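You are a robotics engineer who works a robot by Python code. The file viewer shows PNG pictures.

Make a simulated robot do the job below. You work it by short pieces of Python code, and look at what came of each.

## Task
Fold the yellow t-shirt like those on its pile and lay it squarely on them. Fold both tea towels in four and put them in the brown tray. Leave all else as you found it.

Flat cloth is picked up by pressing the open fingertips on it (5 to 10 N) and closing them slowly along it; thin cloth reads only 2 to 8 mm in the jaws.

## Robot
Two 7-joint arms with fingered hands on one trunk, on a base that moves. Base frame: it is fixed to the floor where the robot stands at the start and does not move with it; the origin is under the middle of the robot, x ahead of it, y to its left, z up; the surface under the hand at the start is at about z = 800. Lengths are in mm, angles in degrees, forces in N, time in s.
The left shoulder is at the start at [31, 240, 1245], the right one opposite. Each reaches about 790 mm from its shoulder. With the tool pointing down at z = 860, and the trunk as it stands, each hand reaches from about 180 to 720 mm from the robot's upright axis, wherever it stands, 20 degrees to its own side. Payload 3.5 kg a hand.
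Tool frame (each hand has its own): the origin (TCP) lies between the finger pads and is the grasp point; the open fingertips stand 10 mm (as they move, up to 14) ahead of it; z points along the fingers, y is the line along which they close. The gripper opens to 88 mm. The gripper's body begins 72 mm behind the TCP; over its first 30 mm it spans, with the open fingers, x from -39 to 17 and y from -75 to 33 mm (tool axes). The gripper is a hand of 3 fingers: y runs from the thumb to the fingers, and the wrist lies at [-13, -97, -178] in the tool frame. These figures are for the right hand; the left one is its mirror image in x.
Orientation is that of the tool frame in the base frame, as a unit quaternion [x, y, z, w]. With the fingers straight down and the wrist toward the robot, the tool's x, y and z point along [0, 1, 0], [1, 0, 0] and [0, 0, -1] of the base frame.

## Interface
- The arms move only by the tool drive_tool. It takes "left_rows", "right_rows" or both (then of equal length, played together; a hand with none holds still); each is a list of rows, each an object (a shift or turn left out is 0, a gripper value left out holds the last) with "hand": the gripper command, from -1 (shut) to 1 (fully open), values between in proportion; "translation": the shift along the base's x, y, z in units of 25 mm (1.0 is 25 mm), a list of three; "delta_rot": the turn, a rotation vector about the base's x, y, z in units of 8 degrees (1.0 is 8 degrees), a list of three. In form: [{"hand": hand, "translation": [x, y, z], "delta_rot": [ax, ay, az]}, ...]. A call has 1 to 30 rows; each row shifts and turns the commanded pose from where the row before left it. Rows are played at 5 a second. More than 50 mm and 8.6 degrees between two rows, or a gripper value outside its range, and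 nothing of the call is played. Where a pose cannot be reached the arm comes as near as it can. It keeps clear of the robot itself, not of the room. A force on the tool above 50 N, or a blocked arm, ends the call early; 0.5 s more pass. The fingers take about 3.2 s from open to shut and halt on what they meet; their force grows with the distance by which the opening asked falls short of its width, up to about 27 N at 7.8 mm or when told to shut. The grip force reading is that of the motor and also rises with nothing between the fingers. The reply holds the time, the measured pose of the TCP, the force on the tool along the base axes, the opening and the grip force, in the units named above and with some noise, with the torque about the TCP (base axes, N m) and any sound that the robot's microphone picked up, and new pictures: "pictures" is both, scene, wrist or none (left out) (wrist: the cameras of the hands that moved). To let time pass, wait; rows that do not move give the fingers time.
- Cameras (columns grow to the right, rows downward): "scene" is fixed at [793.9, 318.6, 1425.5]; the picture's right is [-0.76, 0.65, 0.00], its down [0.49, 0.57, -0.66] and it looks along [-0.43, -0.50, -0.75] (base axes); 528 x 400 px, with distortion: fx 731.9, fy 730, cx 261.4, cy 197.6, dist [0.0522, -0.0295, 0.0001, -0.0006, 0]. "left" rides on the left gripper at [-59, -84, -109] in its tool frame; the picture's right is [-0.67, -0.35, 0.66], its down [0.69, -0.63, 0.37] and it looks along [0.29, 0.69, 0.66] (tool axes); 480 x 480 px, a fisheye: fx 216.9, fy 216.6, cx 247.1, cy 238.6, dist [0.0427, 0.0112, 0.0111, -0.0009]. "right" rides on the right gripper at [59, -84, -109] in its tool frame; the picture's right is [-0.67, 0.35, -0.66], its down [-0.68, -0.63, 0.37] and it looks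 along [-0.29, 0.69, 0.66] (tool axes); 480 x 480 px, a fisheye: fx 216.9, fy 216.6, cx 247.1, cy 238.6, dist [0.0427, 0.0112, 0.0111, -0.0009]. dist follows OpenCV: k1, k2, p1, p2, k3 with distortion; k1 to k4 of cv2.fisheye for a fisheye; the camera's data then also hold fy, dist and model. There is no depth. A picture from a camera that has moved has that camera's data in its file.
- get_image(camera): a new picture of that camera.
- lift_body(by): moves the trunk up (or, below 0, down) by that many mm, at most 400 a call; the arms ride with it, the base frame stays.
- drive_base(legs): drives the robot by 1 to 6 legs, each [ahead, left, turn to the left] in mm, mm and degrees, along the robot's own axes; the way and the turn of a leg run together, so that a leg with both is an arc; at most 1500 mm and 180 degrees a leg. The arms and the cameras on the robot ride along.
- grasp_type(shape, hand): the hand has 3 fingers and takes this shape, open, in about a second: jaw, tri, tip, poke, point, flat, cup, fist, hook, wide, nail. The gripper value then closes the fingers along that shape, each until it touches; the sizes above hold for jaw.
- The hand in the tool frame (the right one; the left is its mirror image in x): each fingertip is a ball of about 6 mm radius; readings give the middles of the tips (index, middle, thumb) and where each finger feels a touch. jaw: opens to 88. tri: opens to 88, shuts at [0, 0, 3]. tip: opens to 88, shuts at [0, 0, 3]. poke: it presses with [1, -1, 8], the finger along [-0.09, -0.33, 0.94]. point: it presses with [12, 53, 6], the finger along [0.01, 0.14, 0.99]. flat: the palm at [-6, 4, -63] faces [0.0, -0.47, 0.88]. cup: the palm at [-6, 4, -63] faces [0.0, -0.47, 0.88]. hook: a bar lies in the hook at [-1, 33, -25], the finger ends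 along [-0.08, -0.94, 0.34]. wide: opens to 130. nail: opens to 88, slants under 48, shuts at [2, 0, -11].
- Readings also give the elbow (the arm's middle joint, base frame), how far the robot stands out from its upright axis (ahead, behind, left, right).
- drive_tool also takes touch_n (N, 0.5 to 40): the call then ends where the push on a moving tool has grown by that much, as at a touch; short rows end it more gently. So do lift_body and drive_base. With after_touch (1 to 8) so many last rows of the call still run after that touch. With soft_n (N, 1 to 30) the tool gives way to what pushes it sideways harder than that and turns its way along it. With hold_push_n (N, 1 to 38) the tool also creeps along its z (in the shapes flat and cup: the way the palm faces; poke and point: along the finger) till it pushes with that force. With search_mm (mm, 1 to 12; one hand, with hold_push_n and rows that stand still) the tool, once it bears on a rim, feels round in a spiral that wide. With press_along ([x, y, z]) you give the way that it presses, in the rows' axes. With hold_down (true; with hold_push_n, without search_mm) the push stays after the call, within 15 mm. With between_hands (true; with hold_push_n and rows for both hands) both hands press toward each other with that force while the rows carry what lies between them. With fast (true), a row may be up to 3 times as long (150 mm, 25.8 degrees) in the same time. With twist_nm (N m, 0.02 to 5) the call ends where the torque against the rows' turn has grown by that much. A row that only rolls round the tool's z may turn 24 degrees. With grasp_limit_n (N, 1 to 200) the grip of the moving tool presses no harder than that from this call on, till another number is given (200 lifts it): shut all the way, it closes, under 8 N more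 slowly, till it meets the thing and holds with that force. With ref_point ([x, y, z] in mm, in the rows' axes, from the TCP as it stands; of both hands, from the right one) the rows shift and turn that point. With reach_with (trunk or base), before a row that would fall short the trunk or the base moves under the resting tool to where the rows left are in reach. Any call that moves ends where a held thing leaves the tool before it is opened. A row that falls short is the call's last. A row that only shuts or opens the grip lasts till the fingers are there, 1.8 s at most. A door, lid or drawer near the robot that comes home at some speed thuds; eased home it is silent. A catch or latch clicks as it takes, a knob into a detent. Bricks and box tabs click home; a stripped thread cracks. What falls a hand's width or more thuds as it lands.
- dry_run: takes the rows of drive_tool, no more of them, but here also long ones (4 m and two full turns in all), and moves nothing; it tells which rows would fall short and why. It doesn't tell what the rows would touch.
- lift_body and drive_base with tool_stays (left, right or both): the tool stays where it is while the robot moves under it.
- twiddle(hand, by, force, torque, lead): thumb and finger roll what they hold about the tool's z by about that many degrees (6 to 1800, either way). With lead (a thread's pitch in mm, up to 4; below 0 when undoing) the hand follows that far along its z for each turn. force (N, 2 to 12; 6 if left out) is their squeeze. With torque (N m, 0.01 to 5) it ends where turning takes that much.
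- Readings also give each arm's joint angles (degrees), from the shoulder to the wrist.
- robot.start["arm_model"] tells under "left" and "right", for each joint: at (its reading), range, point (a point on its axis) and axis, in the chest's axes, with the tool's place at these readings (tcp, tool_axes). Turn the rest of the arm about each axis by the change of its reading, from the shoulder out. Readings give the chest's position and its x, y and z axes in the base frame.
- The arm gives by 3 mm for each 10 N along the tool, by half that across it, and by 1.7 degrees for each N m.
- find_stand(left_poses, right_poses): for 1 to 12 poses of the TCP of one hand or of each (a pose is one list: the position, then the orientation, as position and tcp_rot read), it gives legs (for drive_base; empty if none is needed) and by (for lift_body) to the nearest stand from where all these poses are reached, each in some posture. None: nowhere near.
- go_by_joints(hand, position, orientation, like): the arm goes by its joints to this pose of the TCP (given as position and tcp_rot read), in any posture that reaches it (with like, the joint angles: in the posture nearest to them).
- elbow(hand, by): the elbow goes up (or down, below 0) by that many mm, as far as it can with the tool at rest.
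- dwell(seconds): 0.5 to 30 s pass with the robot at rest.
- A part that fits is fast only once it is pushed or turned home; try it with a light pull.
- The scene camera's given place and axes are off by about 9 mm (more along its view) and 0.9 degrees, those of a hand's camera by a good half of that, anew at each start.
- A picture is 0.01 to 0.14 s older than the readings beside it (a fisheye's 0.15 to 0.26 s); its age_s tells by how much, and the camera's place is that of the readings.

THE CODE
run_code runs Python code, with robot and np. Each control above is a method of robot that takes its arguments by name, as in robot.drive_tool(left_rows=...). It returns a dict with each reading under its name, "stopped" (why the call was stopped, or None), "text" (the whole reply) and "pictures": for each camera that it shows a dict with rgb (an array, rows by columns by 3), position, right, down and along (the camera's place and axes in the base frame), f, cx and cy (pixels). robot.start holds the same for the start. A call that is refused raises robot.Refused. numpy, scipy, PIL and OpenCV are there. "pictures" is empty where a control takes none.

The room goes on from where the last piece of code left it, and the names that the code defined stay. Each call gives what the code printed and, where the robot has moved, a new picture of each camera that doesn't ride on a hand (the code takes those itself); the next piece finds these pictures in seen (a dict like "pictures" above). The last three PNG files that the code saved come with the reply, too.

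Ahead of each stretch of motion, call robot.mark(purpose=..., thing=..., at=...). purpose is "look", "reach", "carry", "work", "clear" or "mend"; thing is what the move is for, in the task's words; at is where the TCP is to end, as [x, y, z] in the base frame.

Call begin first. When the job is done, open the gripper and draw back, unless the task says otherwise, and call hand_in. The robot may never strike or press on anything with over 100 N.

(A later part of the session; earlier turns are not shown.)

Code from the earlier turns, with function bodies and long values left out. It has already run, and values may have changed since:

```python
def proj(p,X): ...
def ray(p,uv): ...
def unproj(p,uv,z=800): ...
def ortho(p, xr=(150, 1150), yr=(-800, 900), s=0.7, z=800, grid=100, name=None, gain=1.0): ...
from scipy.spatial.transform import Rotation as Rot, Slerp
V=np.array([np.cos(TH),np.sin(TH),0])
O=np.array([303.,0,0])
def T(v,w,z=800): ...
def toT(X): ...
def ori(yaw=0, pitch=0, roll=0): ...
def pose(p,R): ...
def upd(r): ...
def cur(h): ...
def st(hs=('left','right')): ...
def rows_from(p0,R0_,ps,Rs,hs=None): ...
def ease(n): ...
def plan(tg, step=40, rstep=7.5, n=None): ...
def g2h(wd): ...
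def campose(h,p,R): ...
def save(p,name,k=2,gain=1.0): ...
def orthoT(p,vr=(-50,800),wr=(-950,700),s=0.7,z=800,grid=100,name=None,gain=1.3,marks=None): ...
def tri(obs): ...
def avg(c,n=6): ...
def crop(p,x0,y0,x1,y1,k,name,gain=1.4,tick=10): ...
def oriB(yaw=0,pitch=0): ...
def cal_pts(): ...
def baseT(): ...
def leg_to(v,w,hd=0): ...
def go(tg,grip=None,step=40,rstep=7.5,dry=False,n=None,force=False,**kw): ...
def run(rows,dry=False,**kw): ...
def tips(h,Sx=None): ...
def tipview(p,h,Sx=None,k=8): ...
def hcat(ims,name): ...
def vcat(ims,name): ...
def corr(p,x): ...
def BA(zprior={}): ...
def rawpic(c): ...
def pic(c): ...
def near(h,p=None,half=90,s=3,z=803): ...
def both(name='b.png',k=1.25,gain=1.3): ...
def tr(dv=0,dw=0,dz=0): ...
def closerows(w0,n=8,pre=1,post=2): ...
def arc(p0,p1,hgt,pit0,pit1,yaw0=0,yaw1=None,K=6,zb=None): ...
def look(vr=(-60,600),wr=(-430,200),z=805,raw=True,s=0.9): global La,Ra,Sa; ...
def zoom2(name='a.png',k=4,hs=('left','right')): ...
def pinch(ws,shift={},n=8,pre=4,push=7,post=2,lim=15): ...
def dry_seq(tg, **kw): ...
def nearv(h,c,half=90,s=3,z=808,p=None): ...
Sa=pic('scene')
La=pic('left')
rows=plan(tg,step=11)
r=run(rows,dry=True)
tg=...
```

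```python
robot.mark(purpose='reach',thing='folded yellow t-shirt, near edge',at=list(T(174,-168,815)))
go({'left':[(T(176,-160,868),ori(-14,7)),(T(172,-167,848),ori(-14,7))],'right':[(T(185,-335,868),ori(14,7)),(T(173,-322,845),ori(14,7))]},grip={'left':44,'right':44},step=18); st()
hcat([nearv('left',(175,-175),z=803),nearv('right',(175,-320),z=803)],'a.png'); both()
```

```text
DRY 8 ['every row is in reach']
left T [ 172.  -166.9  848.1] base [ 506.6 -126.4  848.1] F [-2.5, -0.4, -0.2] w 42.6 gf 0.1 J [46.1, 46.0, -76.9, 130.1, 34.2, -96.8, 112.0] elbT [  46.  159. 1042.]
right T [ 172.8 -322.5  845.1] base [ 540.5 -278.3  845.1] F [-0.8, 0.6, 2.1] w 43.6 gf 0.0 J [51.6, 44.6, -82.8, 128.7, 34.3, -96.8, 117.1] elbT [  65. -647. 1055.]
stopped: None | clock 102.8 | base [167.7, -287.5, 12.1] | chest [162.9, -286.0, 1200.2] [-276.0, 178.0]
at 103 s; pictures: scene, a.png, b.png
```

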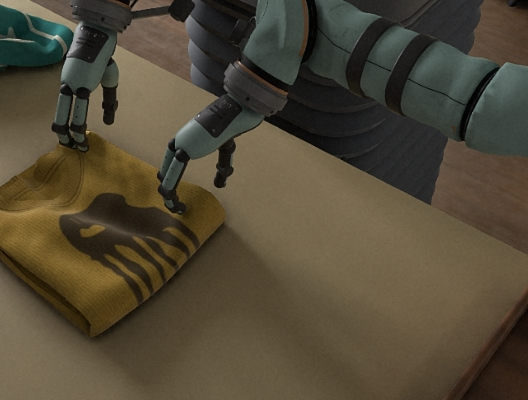

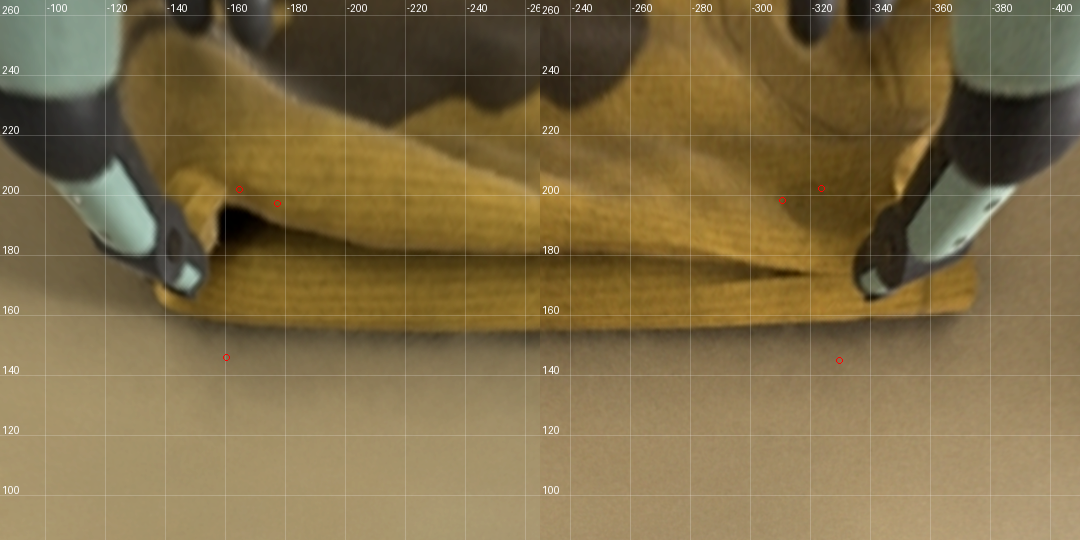

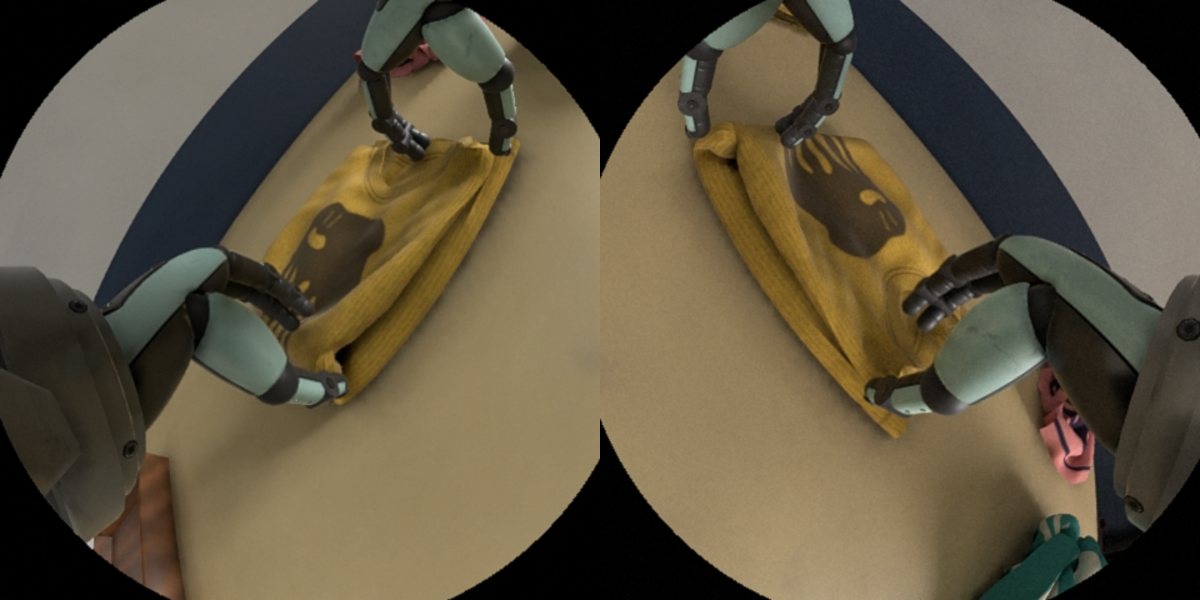

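```python
go({'left':[(T(175,-168,817),ori(-14,7))],'right':[(T(176,-324,817),ori(14,7))]},step=9)
robot.mark(purpose='work',thing='folded yellow t-shirt, pinch all layers',at=list(T(185,-170,813)))
r=pinch({'left':43,'right':43},{'left':12,'right':12},n=9,push=8,lim=18); zoom2(); both()
```

```text
DRY 4 ['every row is in reach']
left T [ 186.5 -171.5  814.1] base [ 521.7 -127.8  814.1] F [-7.1, -3.6, 8.1] w 12.4 gf 18.0 J [45.9, 44.0, -79.6, 121.9, 28.1, -88.0, 109.5] elbT [  47.  150. 1035.]
right T [ 187.6 -320.5  813.9] base [ 554.6 -273.2  813.9] F [-3.8, 0.0, 8.3] w 11.8 gf 17.5 J [50.9, 42.9, -84.3, 120.9, 29.8, -88.4, 114.2] elbT [  64. -640. 1048.]
stopped: None | clock 107.3 | base [167.7, -287.5, 12.1] | chest [160.0, -286.6, 1200.9] [-276.0, 178.0]
left [[-5.7, 10.1, 3.0], [8.8, 10.6, 1.5], [-3.2, -6.5, 0.1]]
right [[5.1, 11.4, 3.3], [-9.2, 9.9, 2.9], [2.2, -6.4, 0.3]]
at 108 s; pictures: scene, a.png, b.png
```

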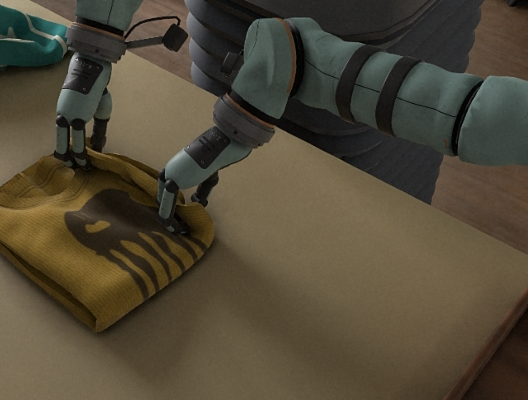

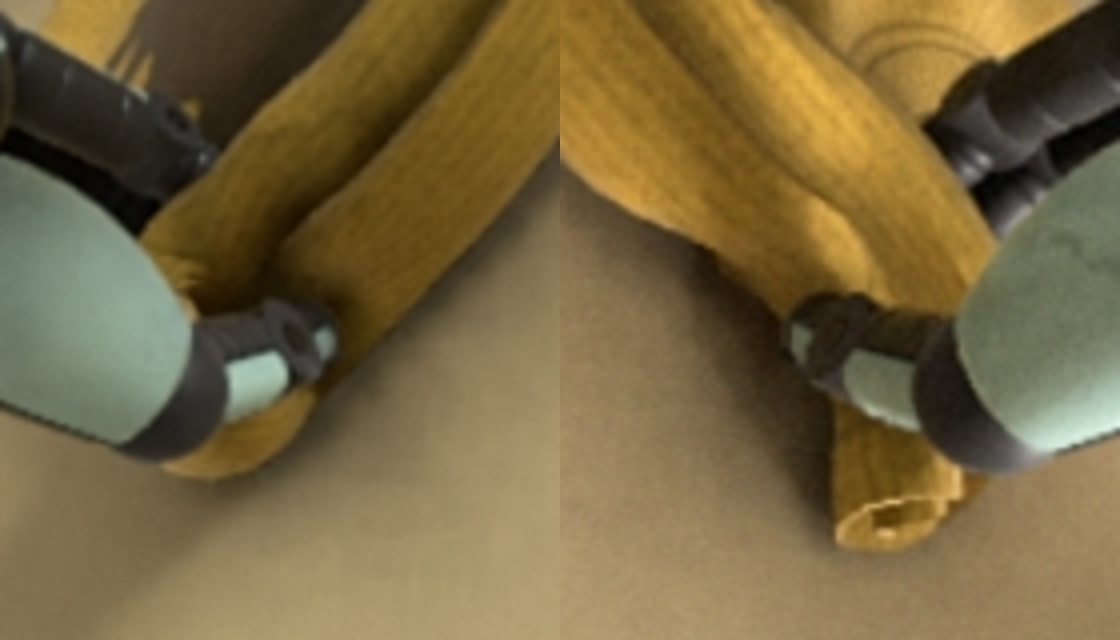

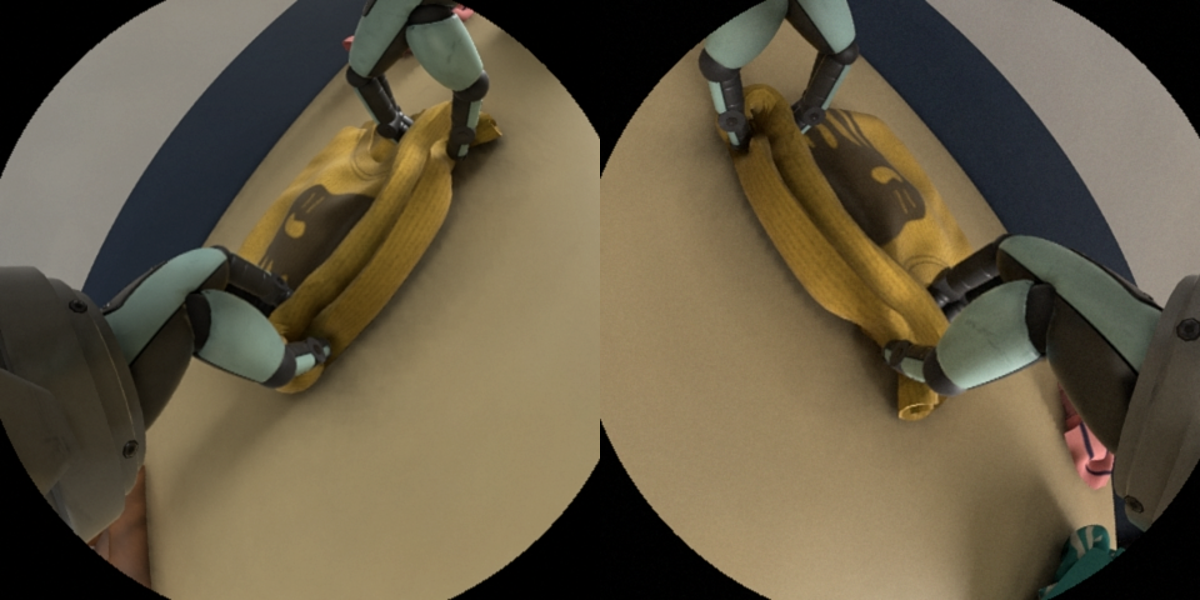

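```python
robot.mark(purpose='carry',thing='folded yellow t-shirt',at=list(T(300,-171,1040)))
go({'left':[(T(195,-171,850),ori(-14,10)),(T(250,-171,930),ori(-14,18)),(T(300,-171,1040),ori(-14,28))],'right':[(T(196,-321,850),ori(14,10)),(T(251,-321,930),ori(14,18)),(T(301,-321,1040),ori(14,28))]},step=20); st(); both()
```

```text
DRY 13 ['every row is in reach']
left T [ 301.  -169.8 1036.3] base [ 633.3 -101.8 1036.3] F [-4.5, -3.2, -4.5] w 7.5 gf 18.6 J [64.2, 53.3, -63.0, 129.6, 40.2, -91.0, 105.9] elbT [  93.  166. 1137.]
right T [ 302.3 -320.7 1037. ] base [ 666.7 -248.9 1037. ] F [-0.1, 3.0, -2.5] w 10.5 gf 17.8 J [69.6, 53.1, -68.3, 128.6, 40.8, -90.6, 109.8] elbT [ 102. -659. 1157.]
stopped: None | clock 110.8 | base [167.7, -287.5, 12.1] | chest [163.6, -285.7, 1200.4] [-276.0, 178.0]
at 111 s; pictures: scene, b.png
```

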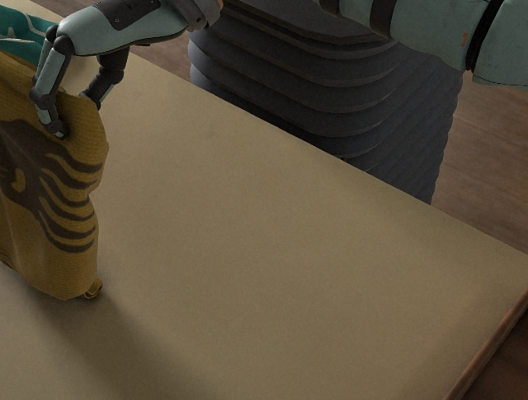

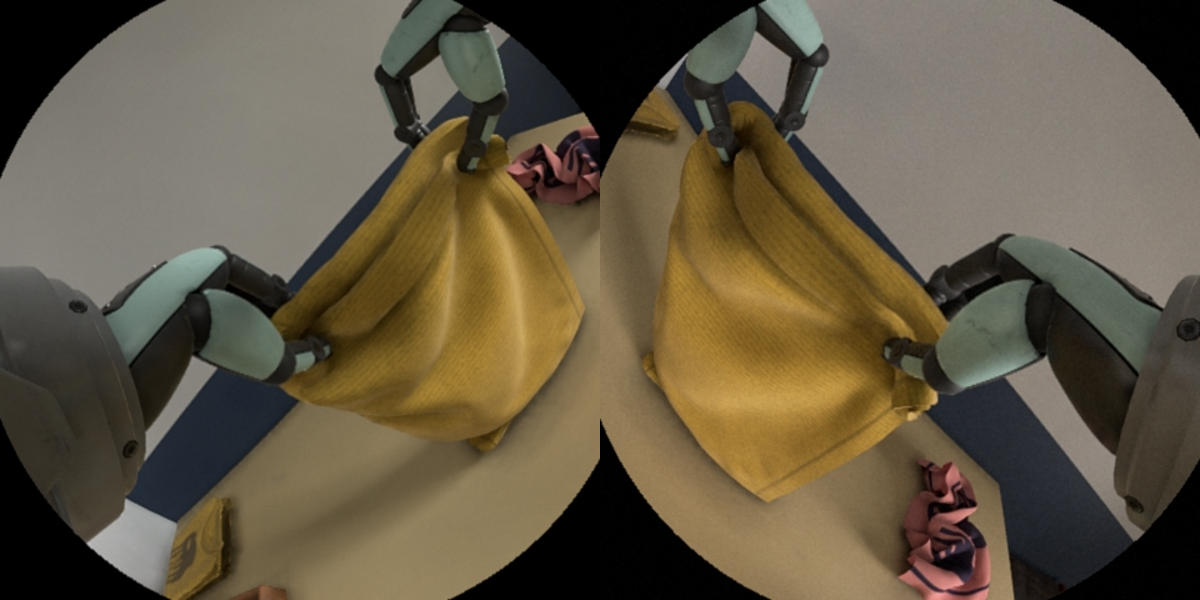

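```python
La=avg('left',3);Ra=avg('right',3);Sa=avg('scene',3)
print('BL',tri([(La,(485/1.25,450/1.25)),(Ra,(44/1.25,362/1.25)),(Sa,(97,293))]))
print('BR',tri([(La,(584/1.25,308/1.25)),(Ra,(168/1.25,500/1.25))]))
def virt(p,R,stand):
    # pose planned for a stand (v,w,heading) -> same pose relative to the present base
    v0,w0,h0=baseT(); D=Rot.from_euler('z',h0-stand[2],degrees=True)
    return T(v0,w0,0)+D.apply(np.array(p)-T(stand[0],stand[1],0)),D*R
PY=6.5
e_v=np.array([np.cos(np.radians(PY)),np.sin(np.radians(PY))]);e_w=np.array([-e_v[1],e_v[0]])
PC=np.array([485,416.])
def PP(a,b,z): q=PC+a*e_v+b*e_w; return T(q[0],q[1],z)
def hands(a,z,pit,db=0): return {'left':(PP(a,80+db,z),ori(PY-14,pit)),'right':(PP(a+3,-71+db,z),ori(PY+14,pit))}
for stand in [(-195,250,8),(-195,230,10),(-190,260,8)]:
    seq=[hands(0,1060,40),hands(85,1040,58),hands(80,1010,58),hands(20,940,45),hands(-65,860,30)]
    dry_seq({h:[virt(*s[h],stand) for s in seq] for h in('left','right')})
```

```text
BL (array([ 313.60903436, -183.24675868,  798.86351071]), [1.9, 1.9, 3.8])
BR (array([ 312.21064845, -372.11592505,  805.61855606]), [0.5, 0.5])
['every row is in reach']
['every row is in reach']
['every row is in reach']
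at 112 s; pictures: scene
```

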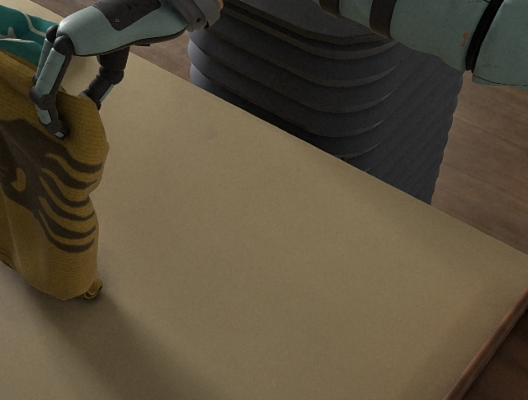

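```python
La=avg('left',6);Ra=avg('right',6);Sa=avg('scene',6)
def onv(p,uv,v):
    d=ray(p,uv);t=(v-(p['position']-O)@V)/(d@V);return toT(p['position']+d*t[:,None])
print(onv(Sa,[(60,133),(80,250),(70,299),(97,293),(0,262)],315))
crop(Sa,0,60,160,330,4,'a.png',1.8)
crop(La,200,80,480,380,3,'b.png',1.6,tick=20)
crop(Ra,20,60,300,420,3,'c.png',1.6,tick=20)
```

```text
[[ 315.         -172.38175077 1030.74370568]
 [ 315.         -194.98642421  863.3394369 ]
 [ 315.         -245.5232226   733.08680529]
 [ 315.         -187.83638268  796.52314715]
 [ 315.         -381.35015501  691.57603746]]
at 112 s; pictures: a.png, b.png, c.png
```

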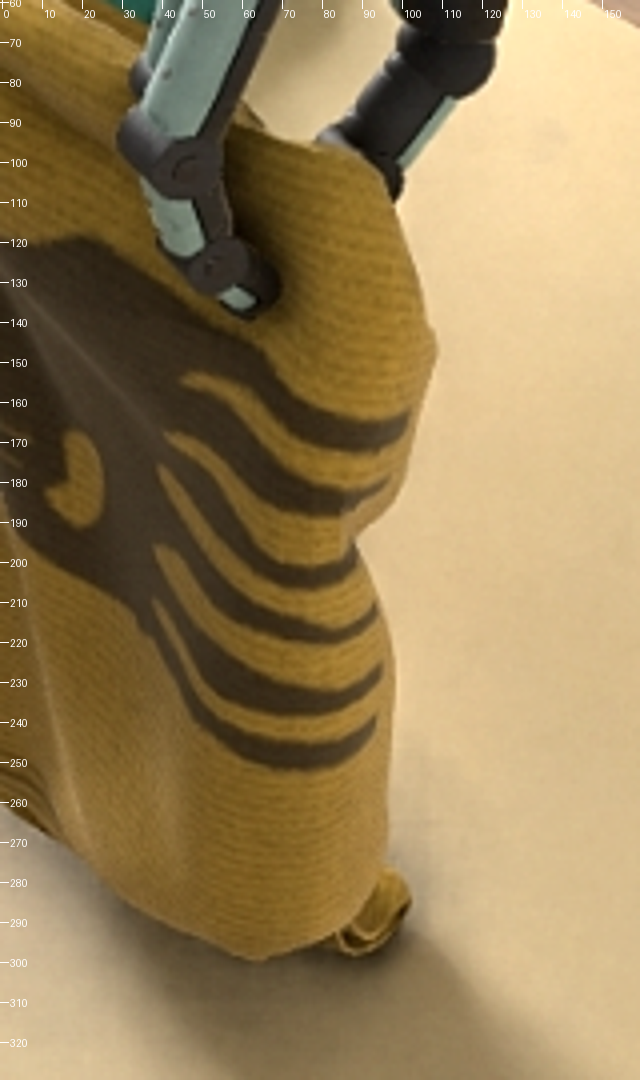

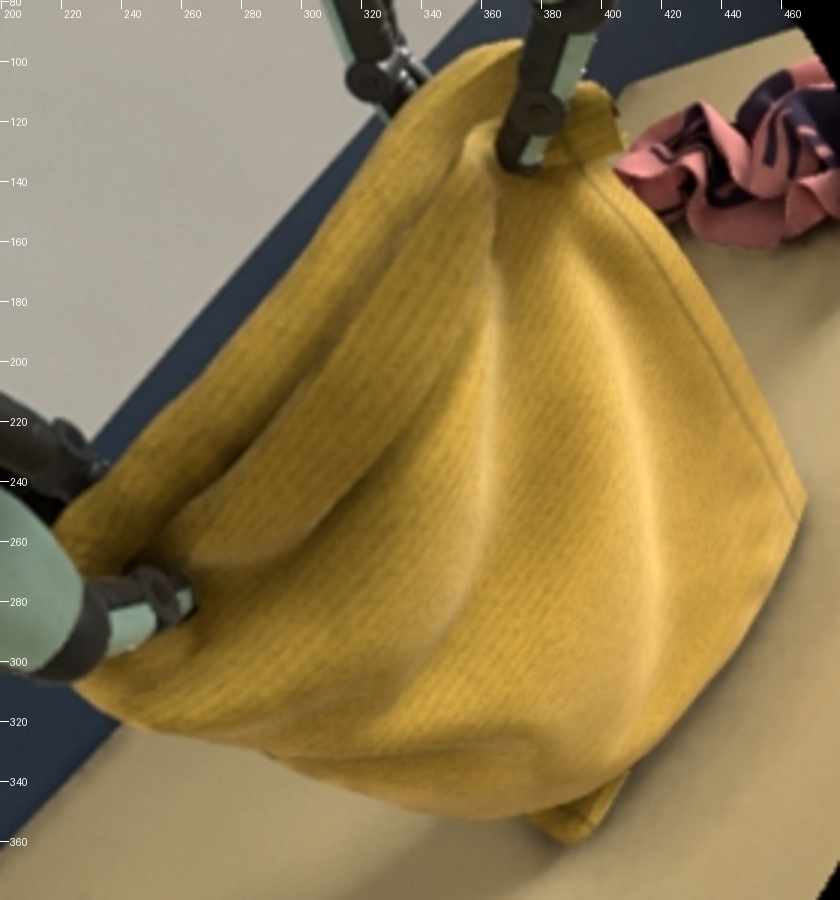

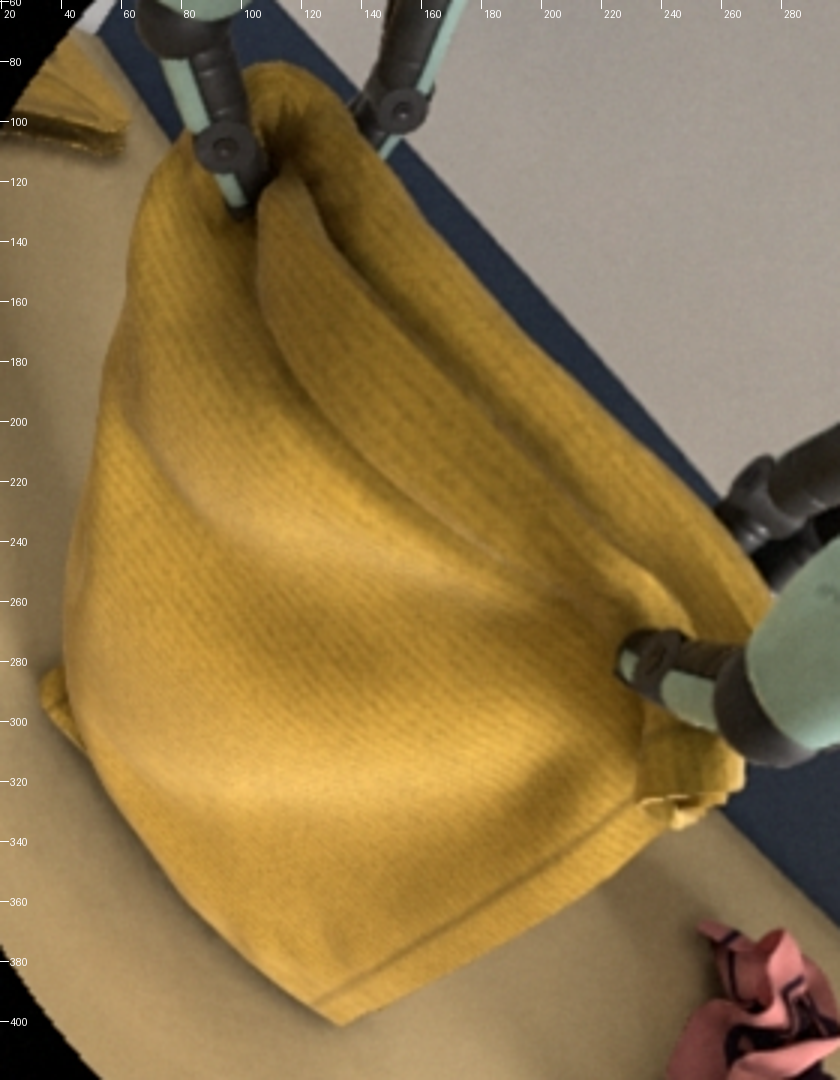

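```python
robot.mark(purpose='mend',thing='yellow t-shirt, lay it out again',at=list(T(440,-190,1170)))
go({'left':[(T(350,-180,1130),ori(-14,32)),(T(440,-190,1175),ori(-14,38))],'right':[(T(351,-332,1130),ori(14,32)),(T(441,-342,1175),ori(14,38))]},step=22); st(); both()
```

```text
DRY 10 ['every row is in reach']
left T [ 440.  -190.  1174.8] base [ 773.4  -91.9 1174.8] F [-4.6, -1.4, -2.3] w 7.5 gf 17.8 J [81.0, 47.7, -57.0, 101.2, 43.4, -71.6, 87.5] elbT [ 133.  120. 1202.]
right T [ 441.5 -341.4 1175.3] base [ 807.1 -239.5 1175.3] F [0.4, 2.5, -1.0] w 10.2 gf 18.5 J [82.8, 54.2, -61.3, 102.8, 43.8, -65.4, 88.1] elbT [ 116. -645. 1221.]
stopped: None | clock 114.7 | base [167.7, -287.5, 12.1] | chest [164.5, -285.8, 1200.4] [-276.0, 178.0]
at 115 s; pictures: scene, b.png
```

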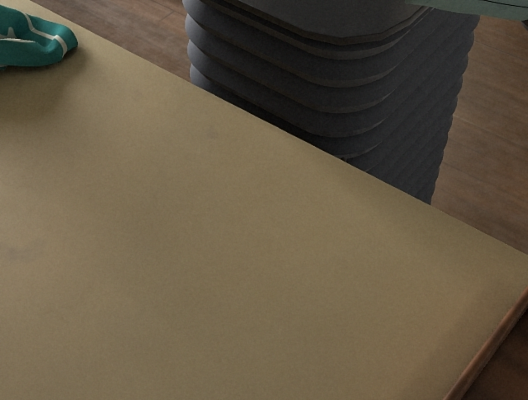

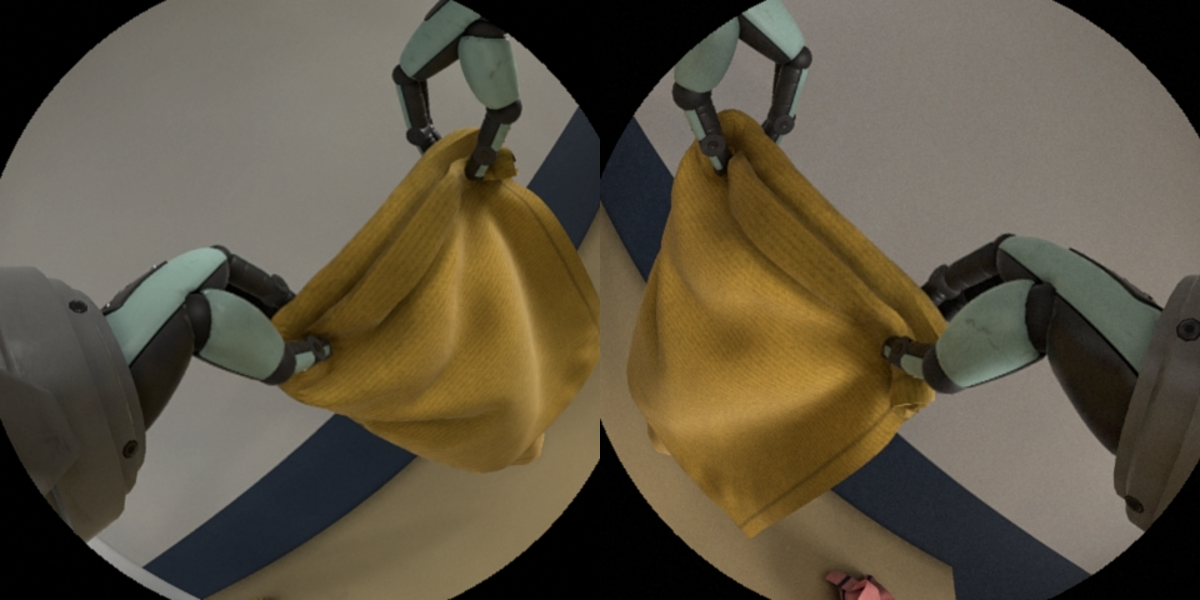

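```python
robot.mark(purpose='mend',thing='yellow t-shirt, lay it out again',at=list(T(150,-190,835)))
path=[(520,1170,46),(505,1120,44),(420,1030,36),(320,945,26),(220,870,20),(150,835,20)]
go({'left':[(T(v,-190,z),ori(-14,p)) for v,z,p in path],'right':[(T(v+1,-342,z),ori(14,p)) for v,z,p in path]},step=22,dry=True)
path=[(520,1170,46),(505,1120,44),(420,1030,36),(320,945,26),(230,880,20)]
go({'left':[(T(v,-190,z),ori(-14,p)) for v,z,p in path],'right':[(T(v+1,-342,z),ori(14,p)) for v,z,p in path]},step=22); st(); look(vr=(50,650),wr=(-550,50),z=805,s=0.95)
```

```text
DRY 29 ['every row is in reach']
DRY 25 ['every row is in reach']
left T [ 229.4 -190.   880. ] base [ 567.6 -136.8  880. ] F [-1.3, -3.4, -2.4] w 6.9 gf 18.0 J [41.1, 40.7, -67.6, 125.0, 20.5, -91.3, 102.4] elbT [  35.  142. 1014.]
right T [ 229.4 -341.6  879.8] base [ 599.9 -284.9  879.8] F [0.0, 1.1, 0.2] w 8.1 gf 17.6 J [42.4, 48.2, -69.8, 127.5, 19.4, -86.1, 104.5] elbT [  30. -672. 1039.]
stopped: None | clock 120.4 | base [167.7, -287.5, 12.1] | chest [163.1, -286.1, 1200.0] [-276.0, 178.0]
at 121 s; pictures: scene, a.png, c.png, b.png
```

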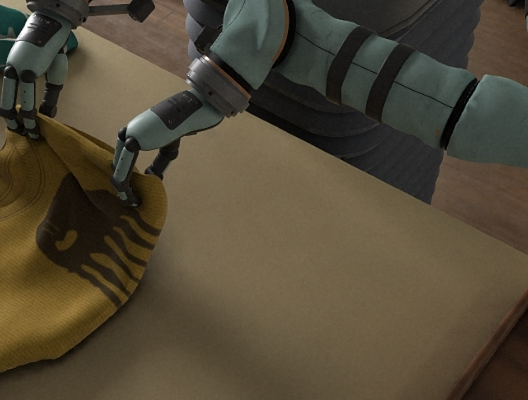

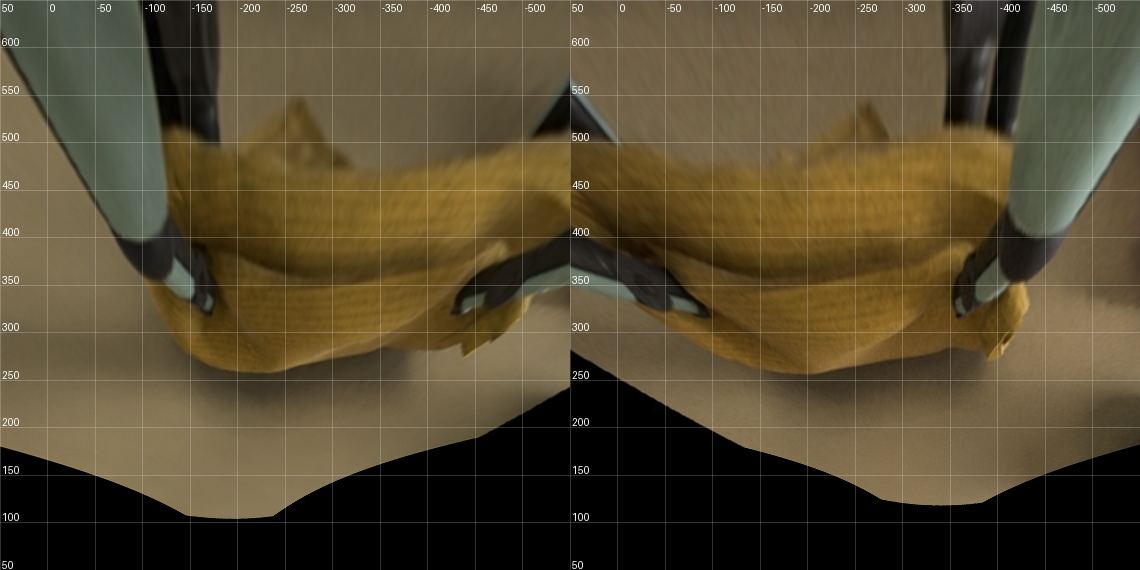

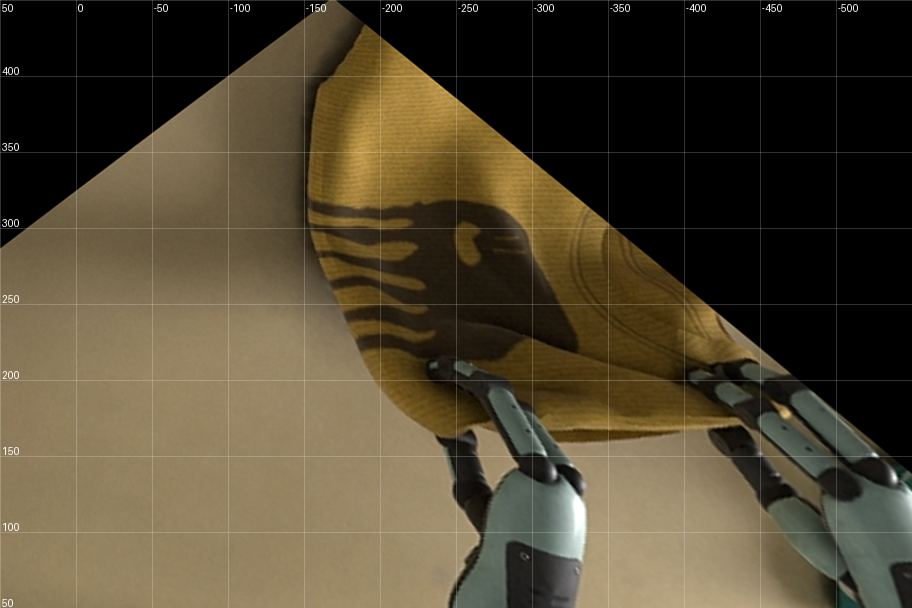

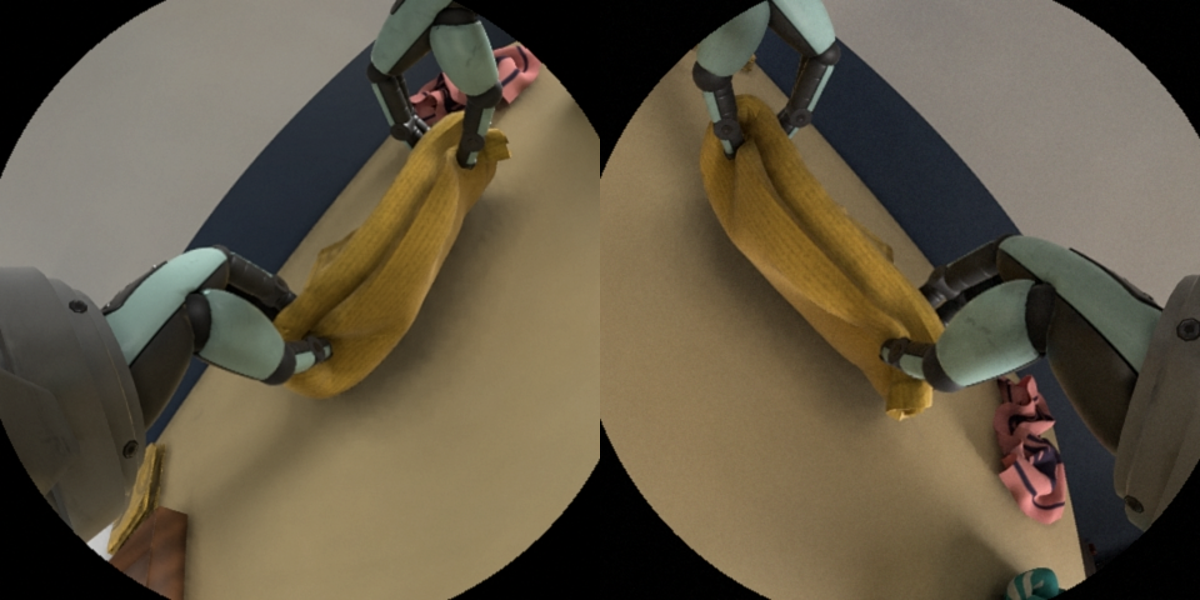

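```python
go({'left':[(T(175,-190,845),ori(-14,22)),(T(148,-190,826),ori(-14,24))],'right':[(T(176,-343,845),ori(14,22)),(T(149,-343,826),ori(14,24))]},step=14)
tg={'left':[(T(146,-190,828),ori(-14,12)),(T(140,-190,830),ori(-14,-2)),(T(115,-190,829),ori(-14,-10)),(T(92,-190,828),ori(-14,-12)),(T(110,-150,900),ori(-20,-5))],
    'right':[(T(147,-343,828),ori(14,12)),(T(141,-343,830),ori(14,-2)),(T(116,-343,829),ori(14,-10)),(T(93,-343,828),ori(14,-12)),(T(110,-370,900),ori(20,-5))]}
rows=plan(tg,step=12)
for h in rows: rows[h].insert(0,{'hand':g2h(36)})
r=run(rows,dry=True)
if 'every row' in r['text']: run(rows)
st(); look(vr=(50,650),wr=(-550,50),z=808,s=0.95)
```

```text
DRY 7 ['every row is in reach']
DRY 22 ['every row is in reach']
left T [ 110.4 -149.8  900.4] base [ 442.8 -122.8  900.4] F [-2.6, -2.9, -3.3] w 36.1 gf 0.0 J [34.9, 44.2, -56.4, 143.5, 61.9, -117.9, 102.3] elbT [   9.  165. 1011.]
right T [ 110.3 -369.9  899.7] base [ 489.6 -337.9  899.7] F [-2.3, 1.2, -0.9] w 37.2 gf 0.0 J [12.6, 28.5, -34.1, 143.9, 59.3, -126.6, 77.7] elbT [ -91. -616.  932.]
stopped: None | clock 132.7 | base [167.7, -287.5, 12.1] | chest [161.8, -285.8, 1200.7] [-276.0, 178.0]
at 133 s; pictures: scene, a.png, c.png, b.png
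```

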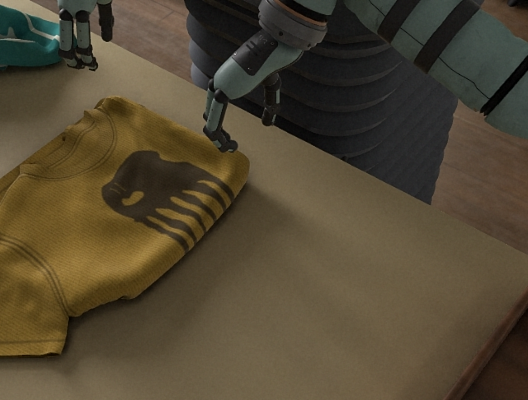

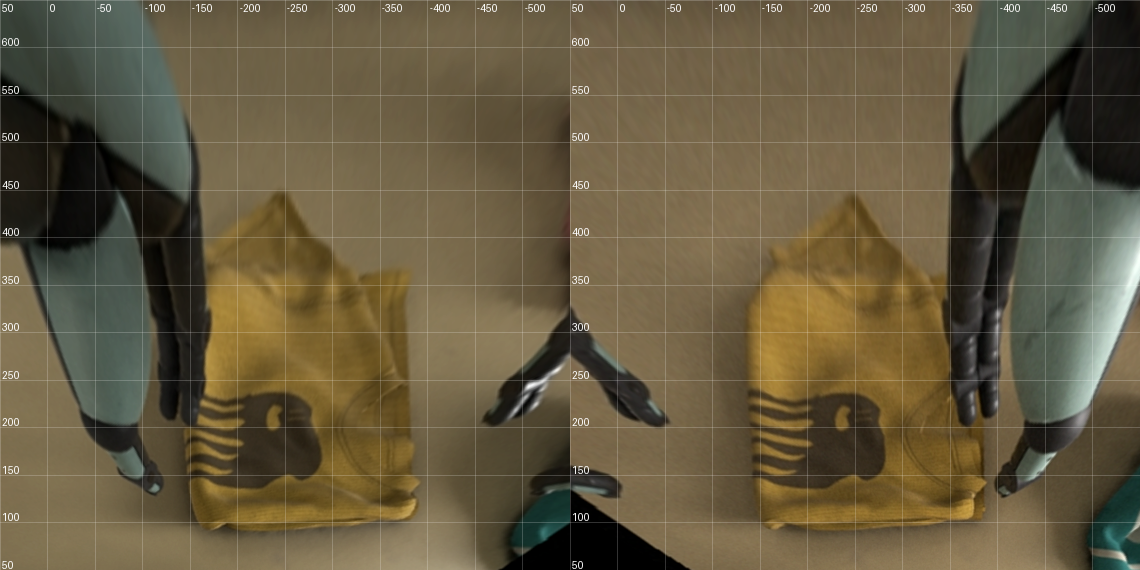

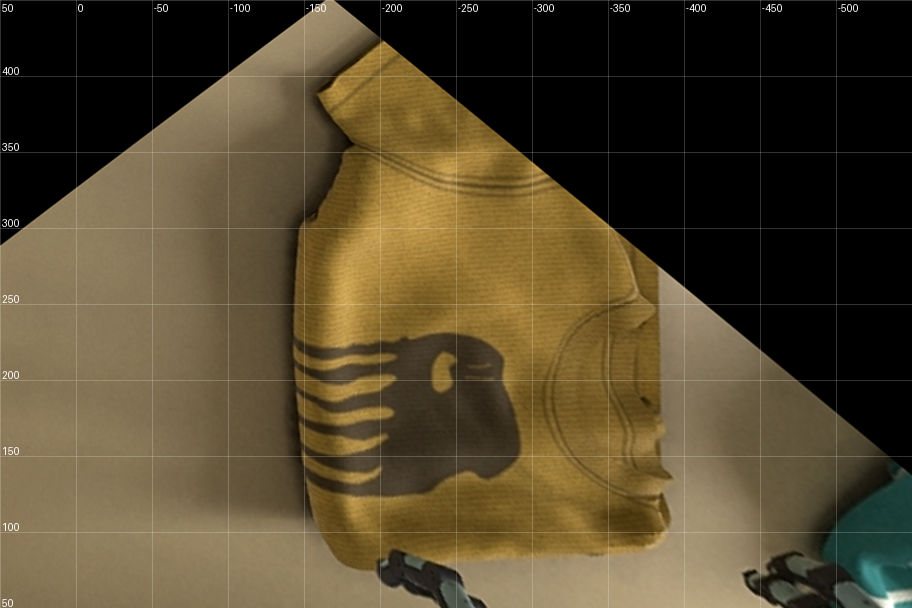

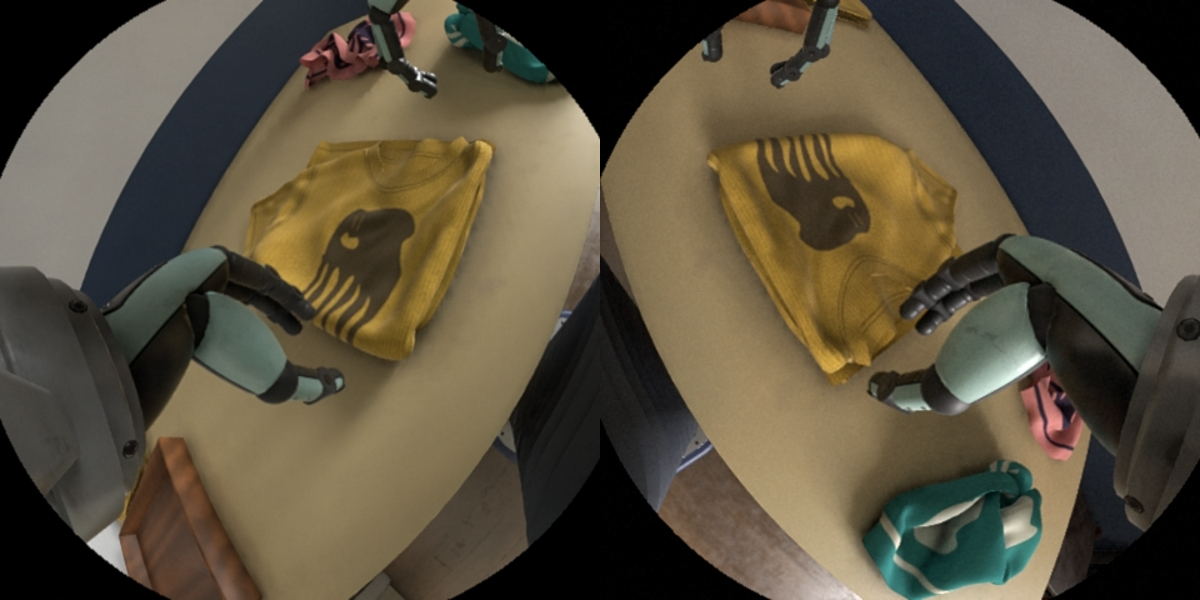

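```python
robot.mark(purpose='mend',thing='yellow t-shirt, open the half fold at both shoulders',at=list(T(305,-310,845)))
go({'left':[(T(230,-200,900),ori(-50)),(T(305,-308,850),ori(-80))],'right':[(T(125,-365,890),ori(50)),(T(118,-352,858),ori(80))]},grip={'left':36,'right':34},step=30); st()
hcat([nearv('left',(290,-320),z=810),nearv('right',(130,-340),z=818)],'a.png'); both()
```

```text
DRY 10 ['every row is in reach']
left T [ 305.1 -307.6  848.6] base [ 666.6 -235.6  848.6] F [-1.9, -1.3, -1.4] w 36.1 gf 0.1 J [60.3, 18.6, -56.2, 70.0, 91.2, -65.7, -12.8] elbT [ 115.   12. 1049.]
right T [ 117.4 -353.4  857.8] base [ 493.  -320.3  857.8] F [0.0, -0.4, 1.1] w 35.2 gf 0.0 J [18.6, 41.7, -34.7, 127.5, 83.3, -86.4, 1.4] elbT [ -62. -671.  975.]
stopped: None | clock 135.8 | base [167.7, -287.5, 12.1] | chest [163.5, -286.7, 1200.1] [-276.0, 178.0]
at 136 s; pictures: scene, a.png, b.png
```

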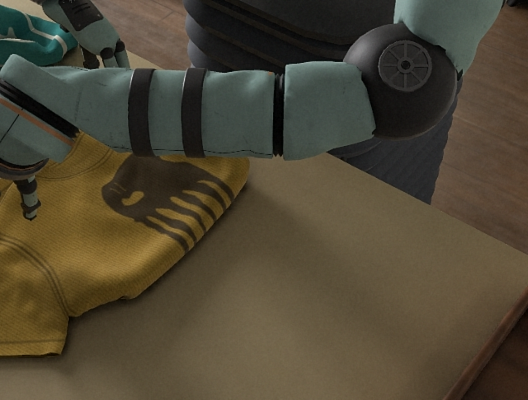

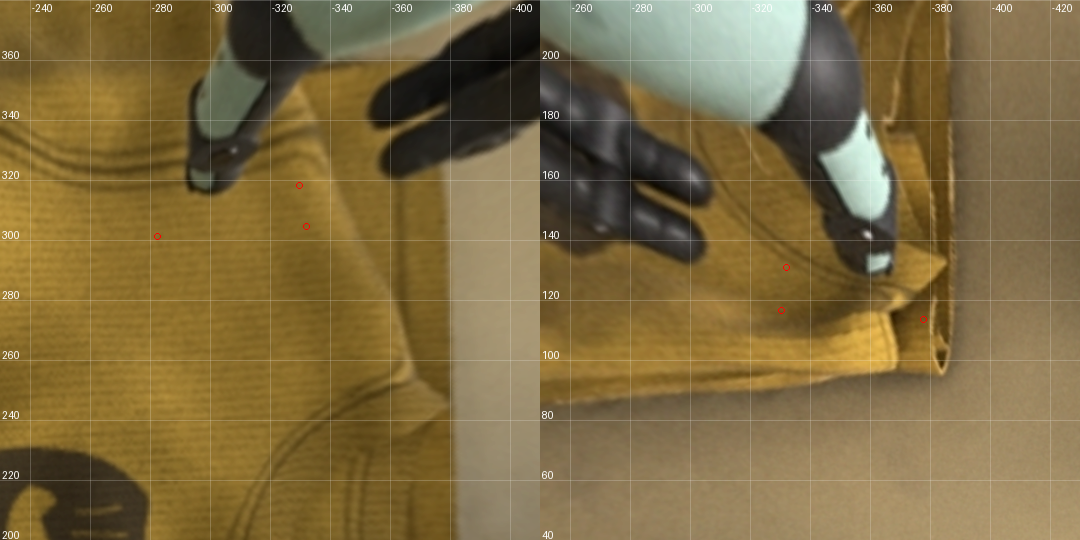

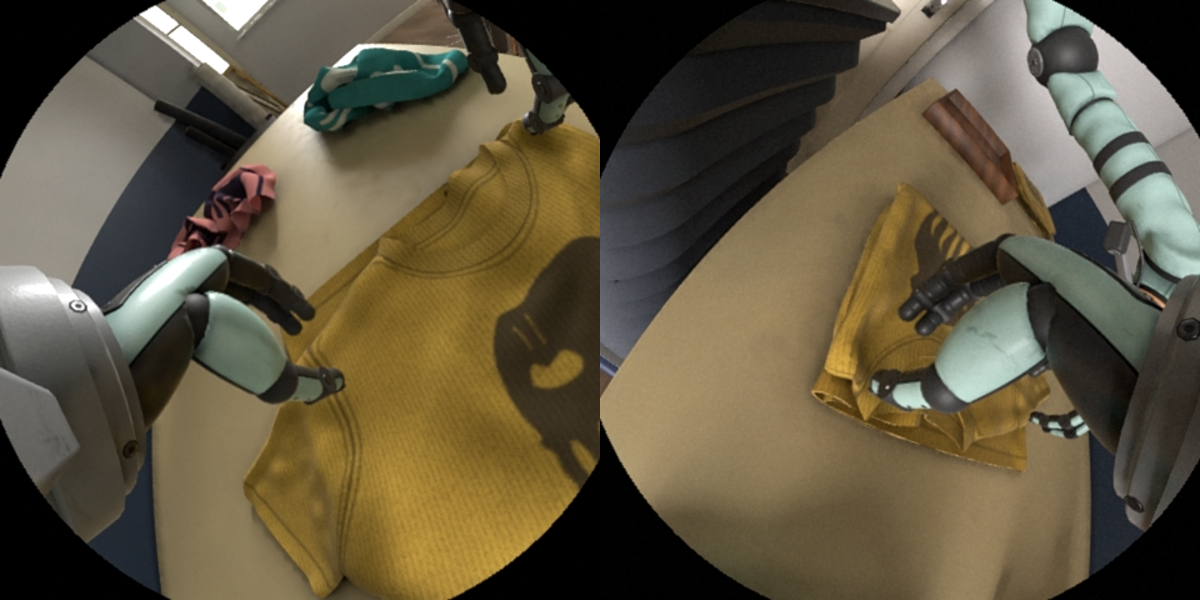

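```python
go({'left':[(T(304,-313,832),ori(-80)),(T(304,-313,816),ori(-80))],'right':[(T(111,-340,842),ori(83)),(T(111,-340,820),ori(83))]},step=10)
r=pinch({'left':36,'right':35},{},push=5.5); 
go({'left':[(T(304,-305,850),ori(-80))],'right':[(T(111,-332,855),ori(83))]},step=10); st(); both()
```

```text
DRY 5 ['every row is in reach']
left T [ 304.1 -313.4  812.5] base [ 666.9 -241.4  812.5] F [-1.2, -3.4, 4.8] w 8.8 gf 15.2 J [58.2, 14.8, -56.4, 63.3, 89.5, -62.0, -18.9] elbT [ 107.   -5. 1035.]
right T [ 111.1 -339.2  815.6] base [ 483.8 -307.7  815.6] F [0.3, 3.9, 5.5] w 9.9 gf 14.8 J [16.6, 38.0, -38.3, 121.2, 79.4, -82.2, -7.8] elbT [ -72. -656.  959.]
stopped: None | clock 143.6 | base [167.7, -287.5, 12.1] | chest [162.4, -286.5, 1200.1] [-276.0, 178.0]
left [[-5.1, 8.9, 2.0], [9.0, 10.0, 2.1], [-1.8, -3.9, 0.9]]
right [[5.4, 9.2, 2.3], [-8.7, 8.6, 2.3], [1.4, -5.5, 0.3]]
DRY 5 ['every row is in reach']
left T [ 304.5 -305.3  848.1] base [ 665.5 -233.4  848.1] F [-0.7, -2.5, -2.3] w 7.8 gf 14.9 J [60.0, 19.0, -56.1, 70.8, 90.4, -65.9, -12.2] elbT [ 115.   14. 1048.]
right T [ 111.1 -333.   852.3] base [ 482.5 -301.7  852.3] F [0.7, -0.5, -1.0] w 9.6 gf 15.4 J [21.2, 39.7, -38.8, 126.2, 82.6, -86.5, 1.7] elbT [ -50. -661.  972.]
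stopped: None | clock 145.2 | base [167.7, -287.5, 12.1] | chest [163.6, -286.6, 1200.1] [-276.0, 178.0]
at 145 s; pictures: scene, b.png
```

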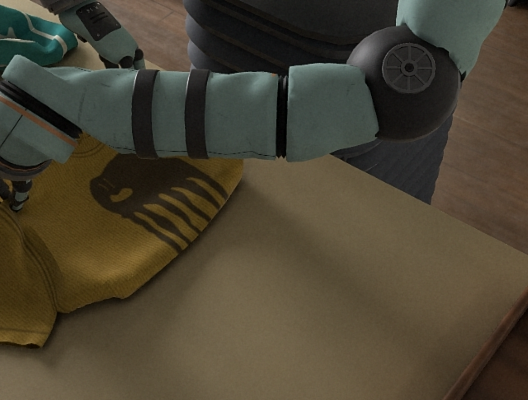

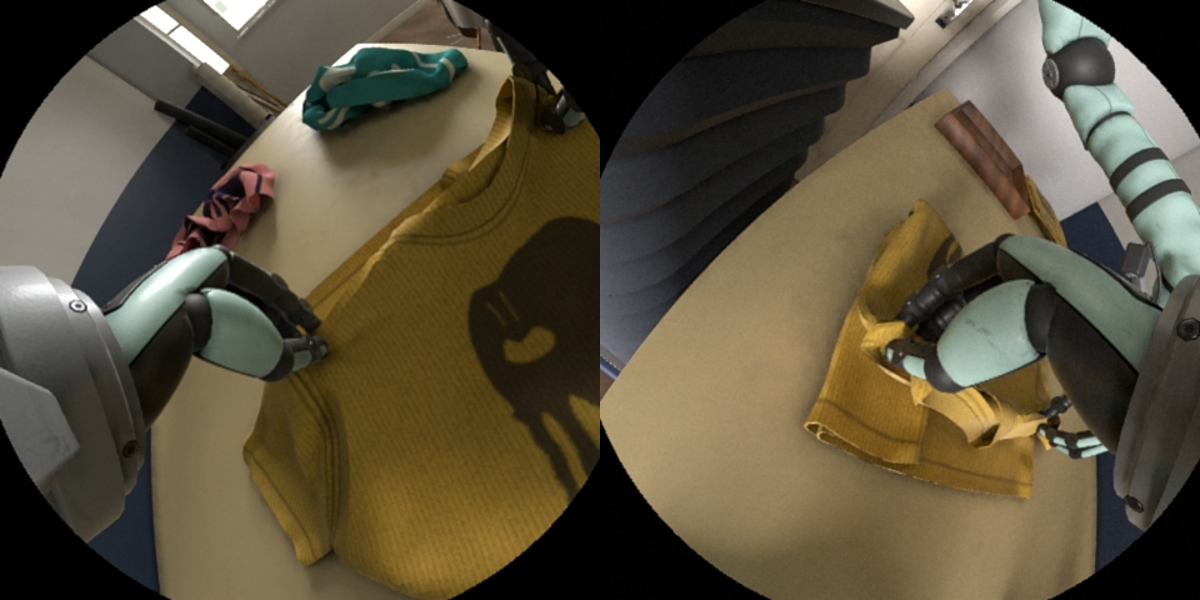

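```python
robot.mark(purpose='mend',thing='yellow t-shirt, open the half fold',at=list(T(304,30,830)))
stand=(-200,-165,0)
seq=[((304,-90,950),(111,-100,960),0),((304,-10,890),(111,-5,895),1),((304,32,830),(111,45,832),2),((304,85,825),(111,100,825),2)]
dry_seq({'left':[(T(304,-255,920),ori(-80))]+[virt(T(*a),ori(-80,6*k),stand) for a,b,k in seq],'right':[(T(111,-275,925),ori(83))]+[virt(T(*b),ori(83,-4*k),stand) for a,b,k in seq]})
go({'left':[(T(304,-255,920),ori(-80)),(T(304,-190,955),ori(-80))],'right':[(T(111,-275,925),ori(83)),(T(111,-203,968),ori(83))]},step=22)
r=upd(robot.drive_base(legs=[leg_to(-200,-165)])); print(r['stopped'],baseT()); st(); both()
```

```text
['every row is in reach']
DRY 9 ['every row is in reach']
None (np.float64(-204.40995324992937), np.float64(-161.56305584000847), np.float64(-0.20000000000000107))
left T [296.8 -99.7 954.4] base [614.2 -34.2 954.4] F [-1.3, -4.1, -2.2] w 5.4 gf 15.1 J [61.2, 41.3, -49.3, 91.4, 107.2, -77.7, -6.5] elbT [ 101.  208. 1101.]
right T [ 104.2 -111.7  967.9] base [428.6 -86.9 967.9] F [-0.1, -2.4, 0.4] w 9.4 gf 15.0 J [49.6, 23.5, -48.5, 125.4, 87.3, -101.0, 36.8] elbT [  74. -465. 1014.]
stopped: None | clock 149.6 | base [137.7, -201.4, 12.1] | chest [137.2, -198.0, 1200.6] [-276.0, 178.0]
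at 150 s; pictures: scene, b.png
```

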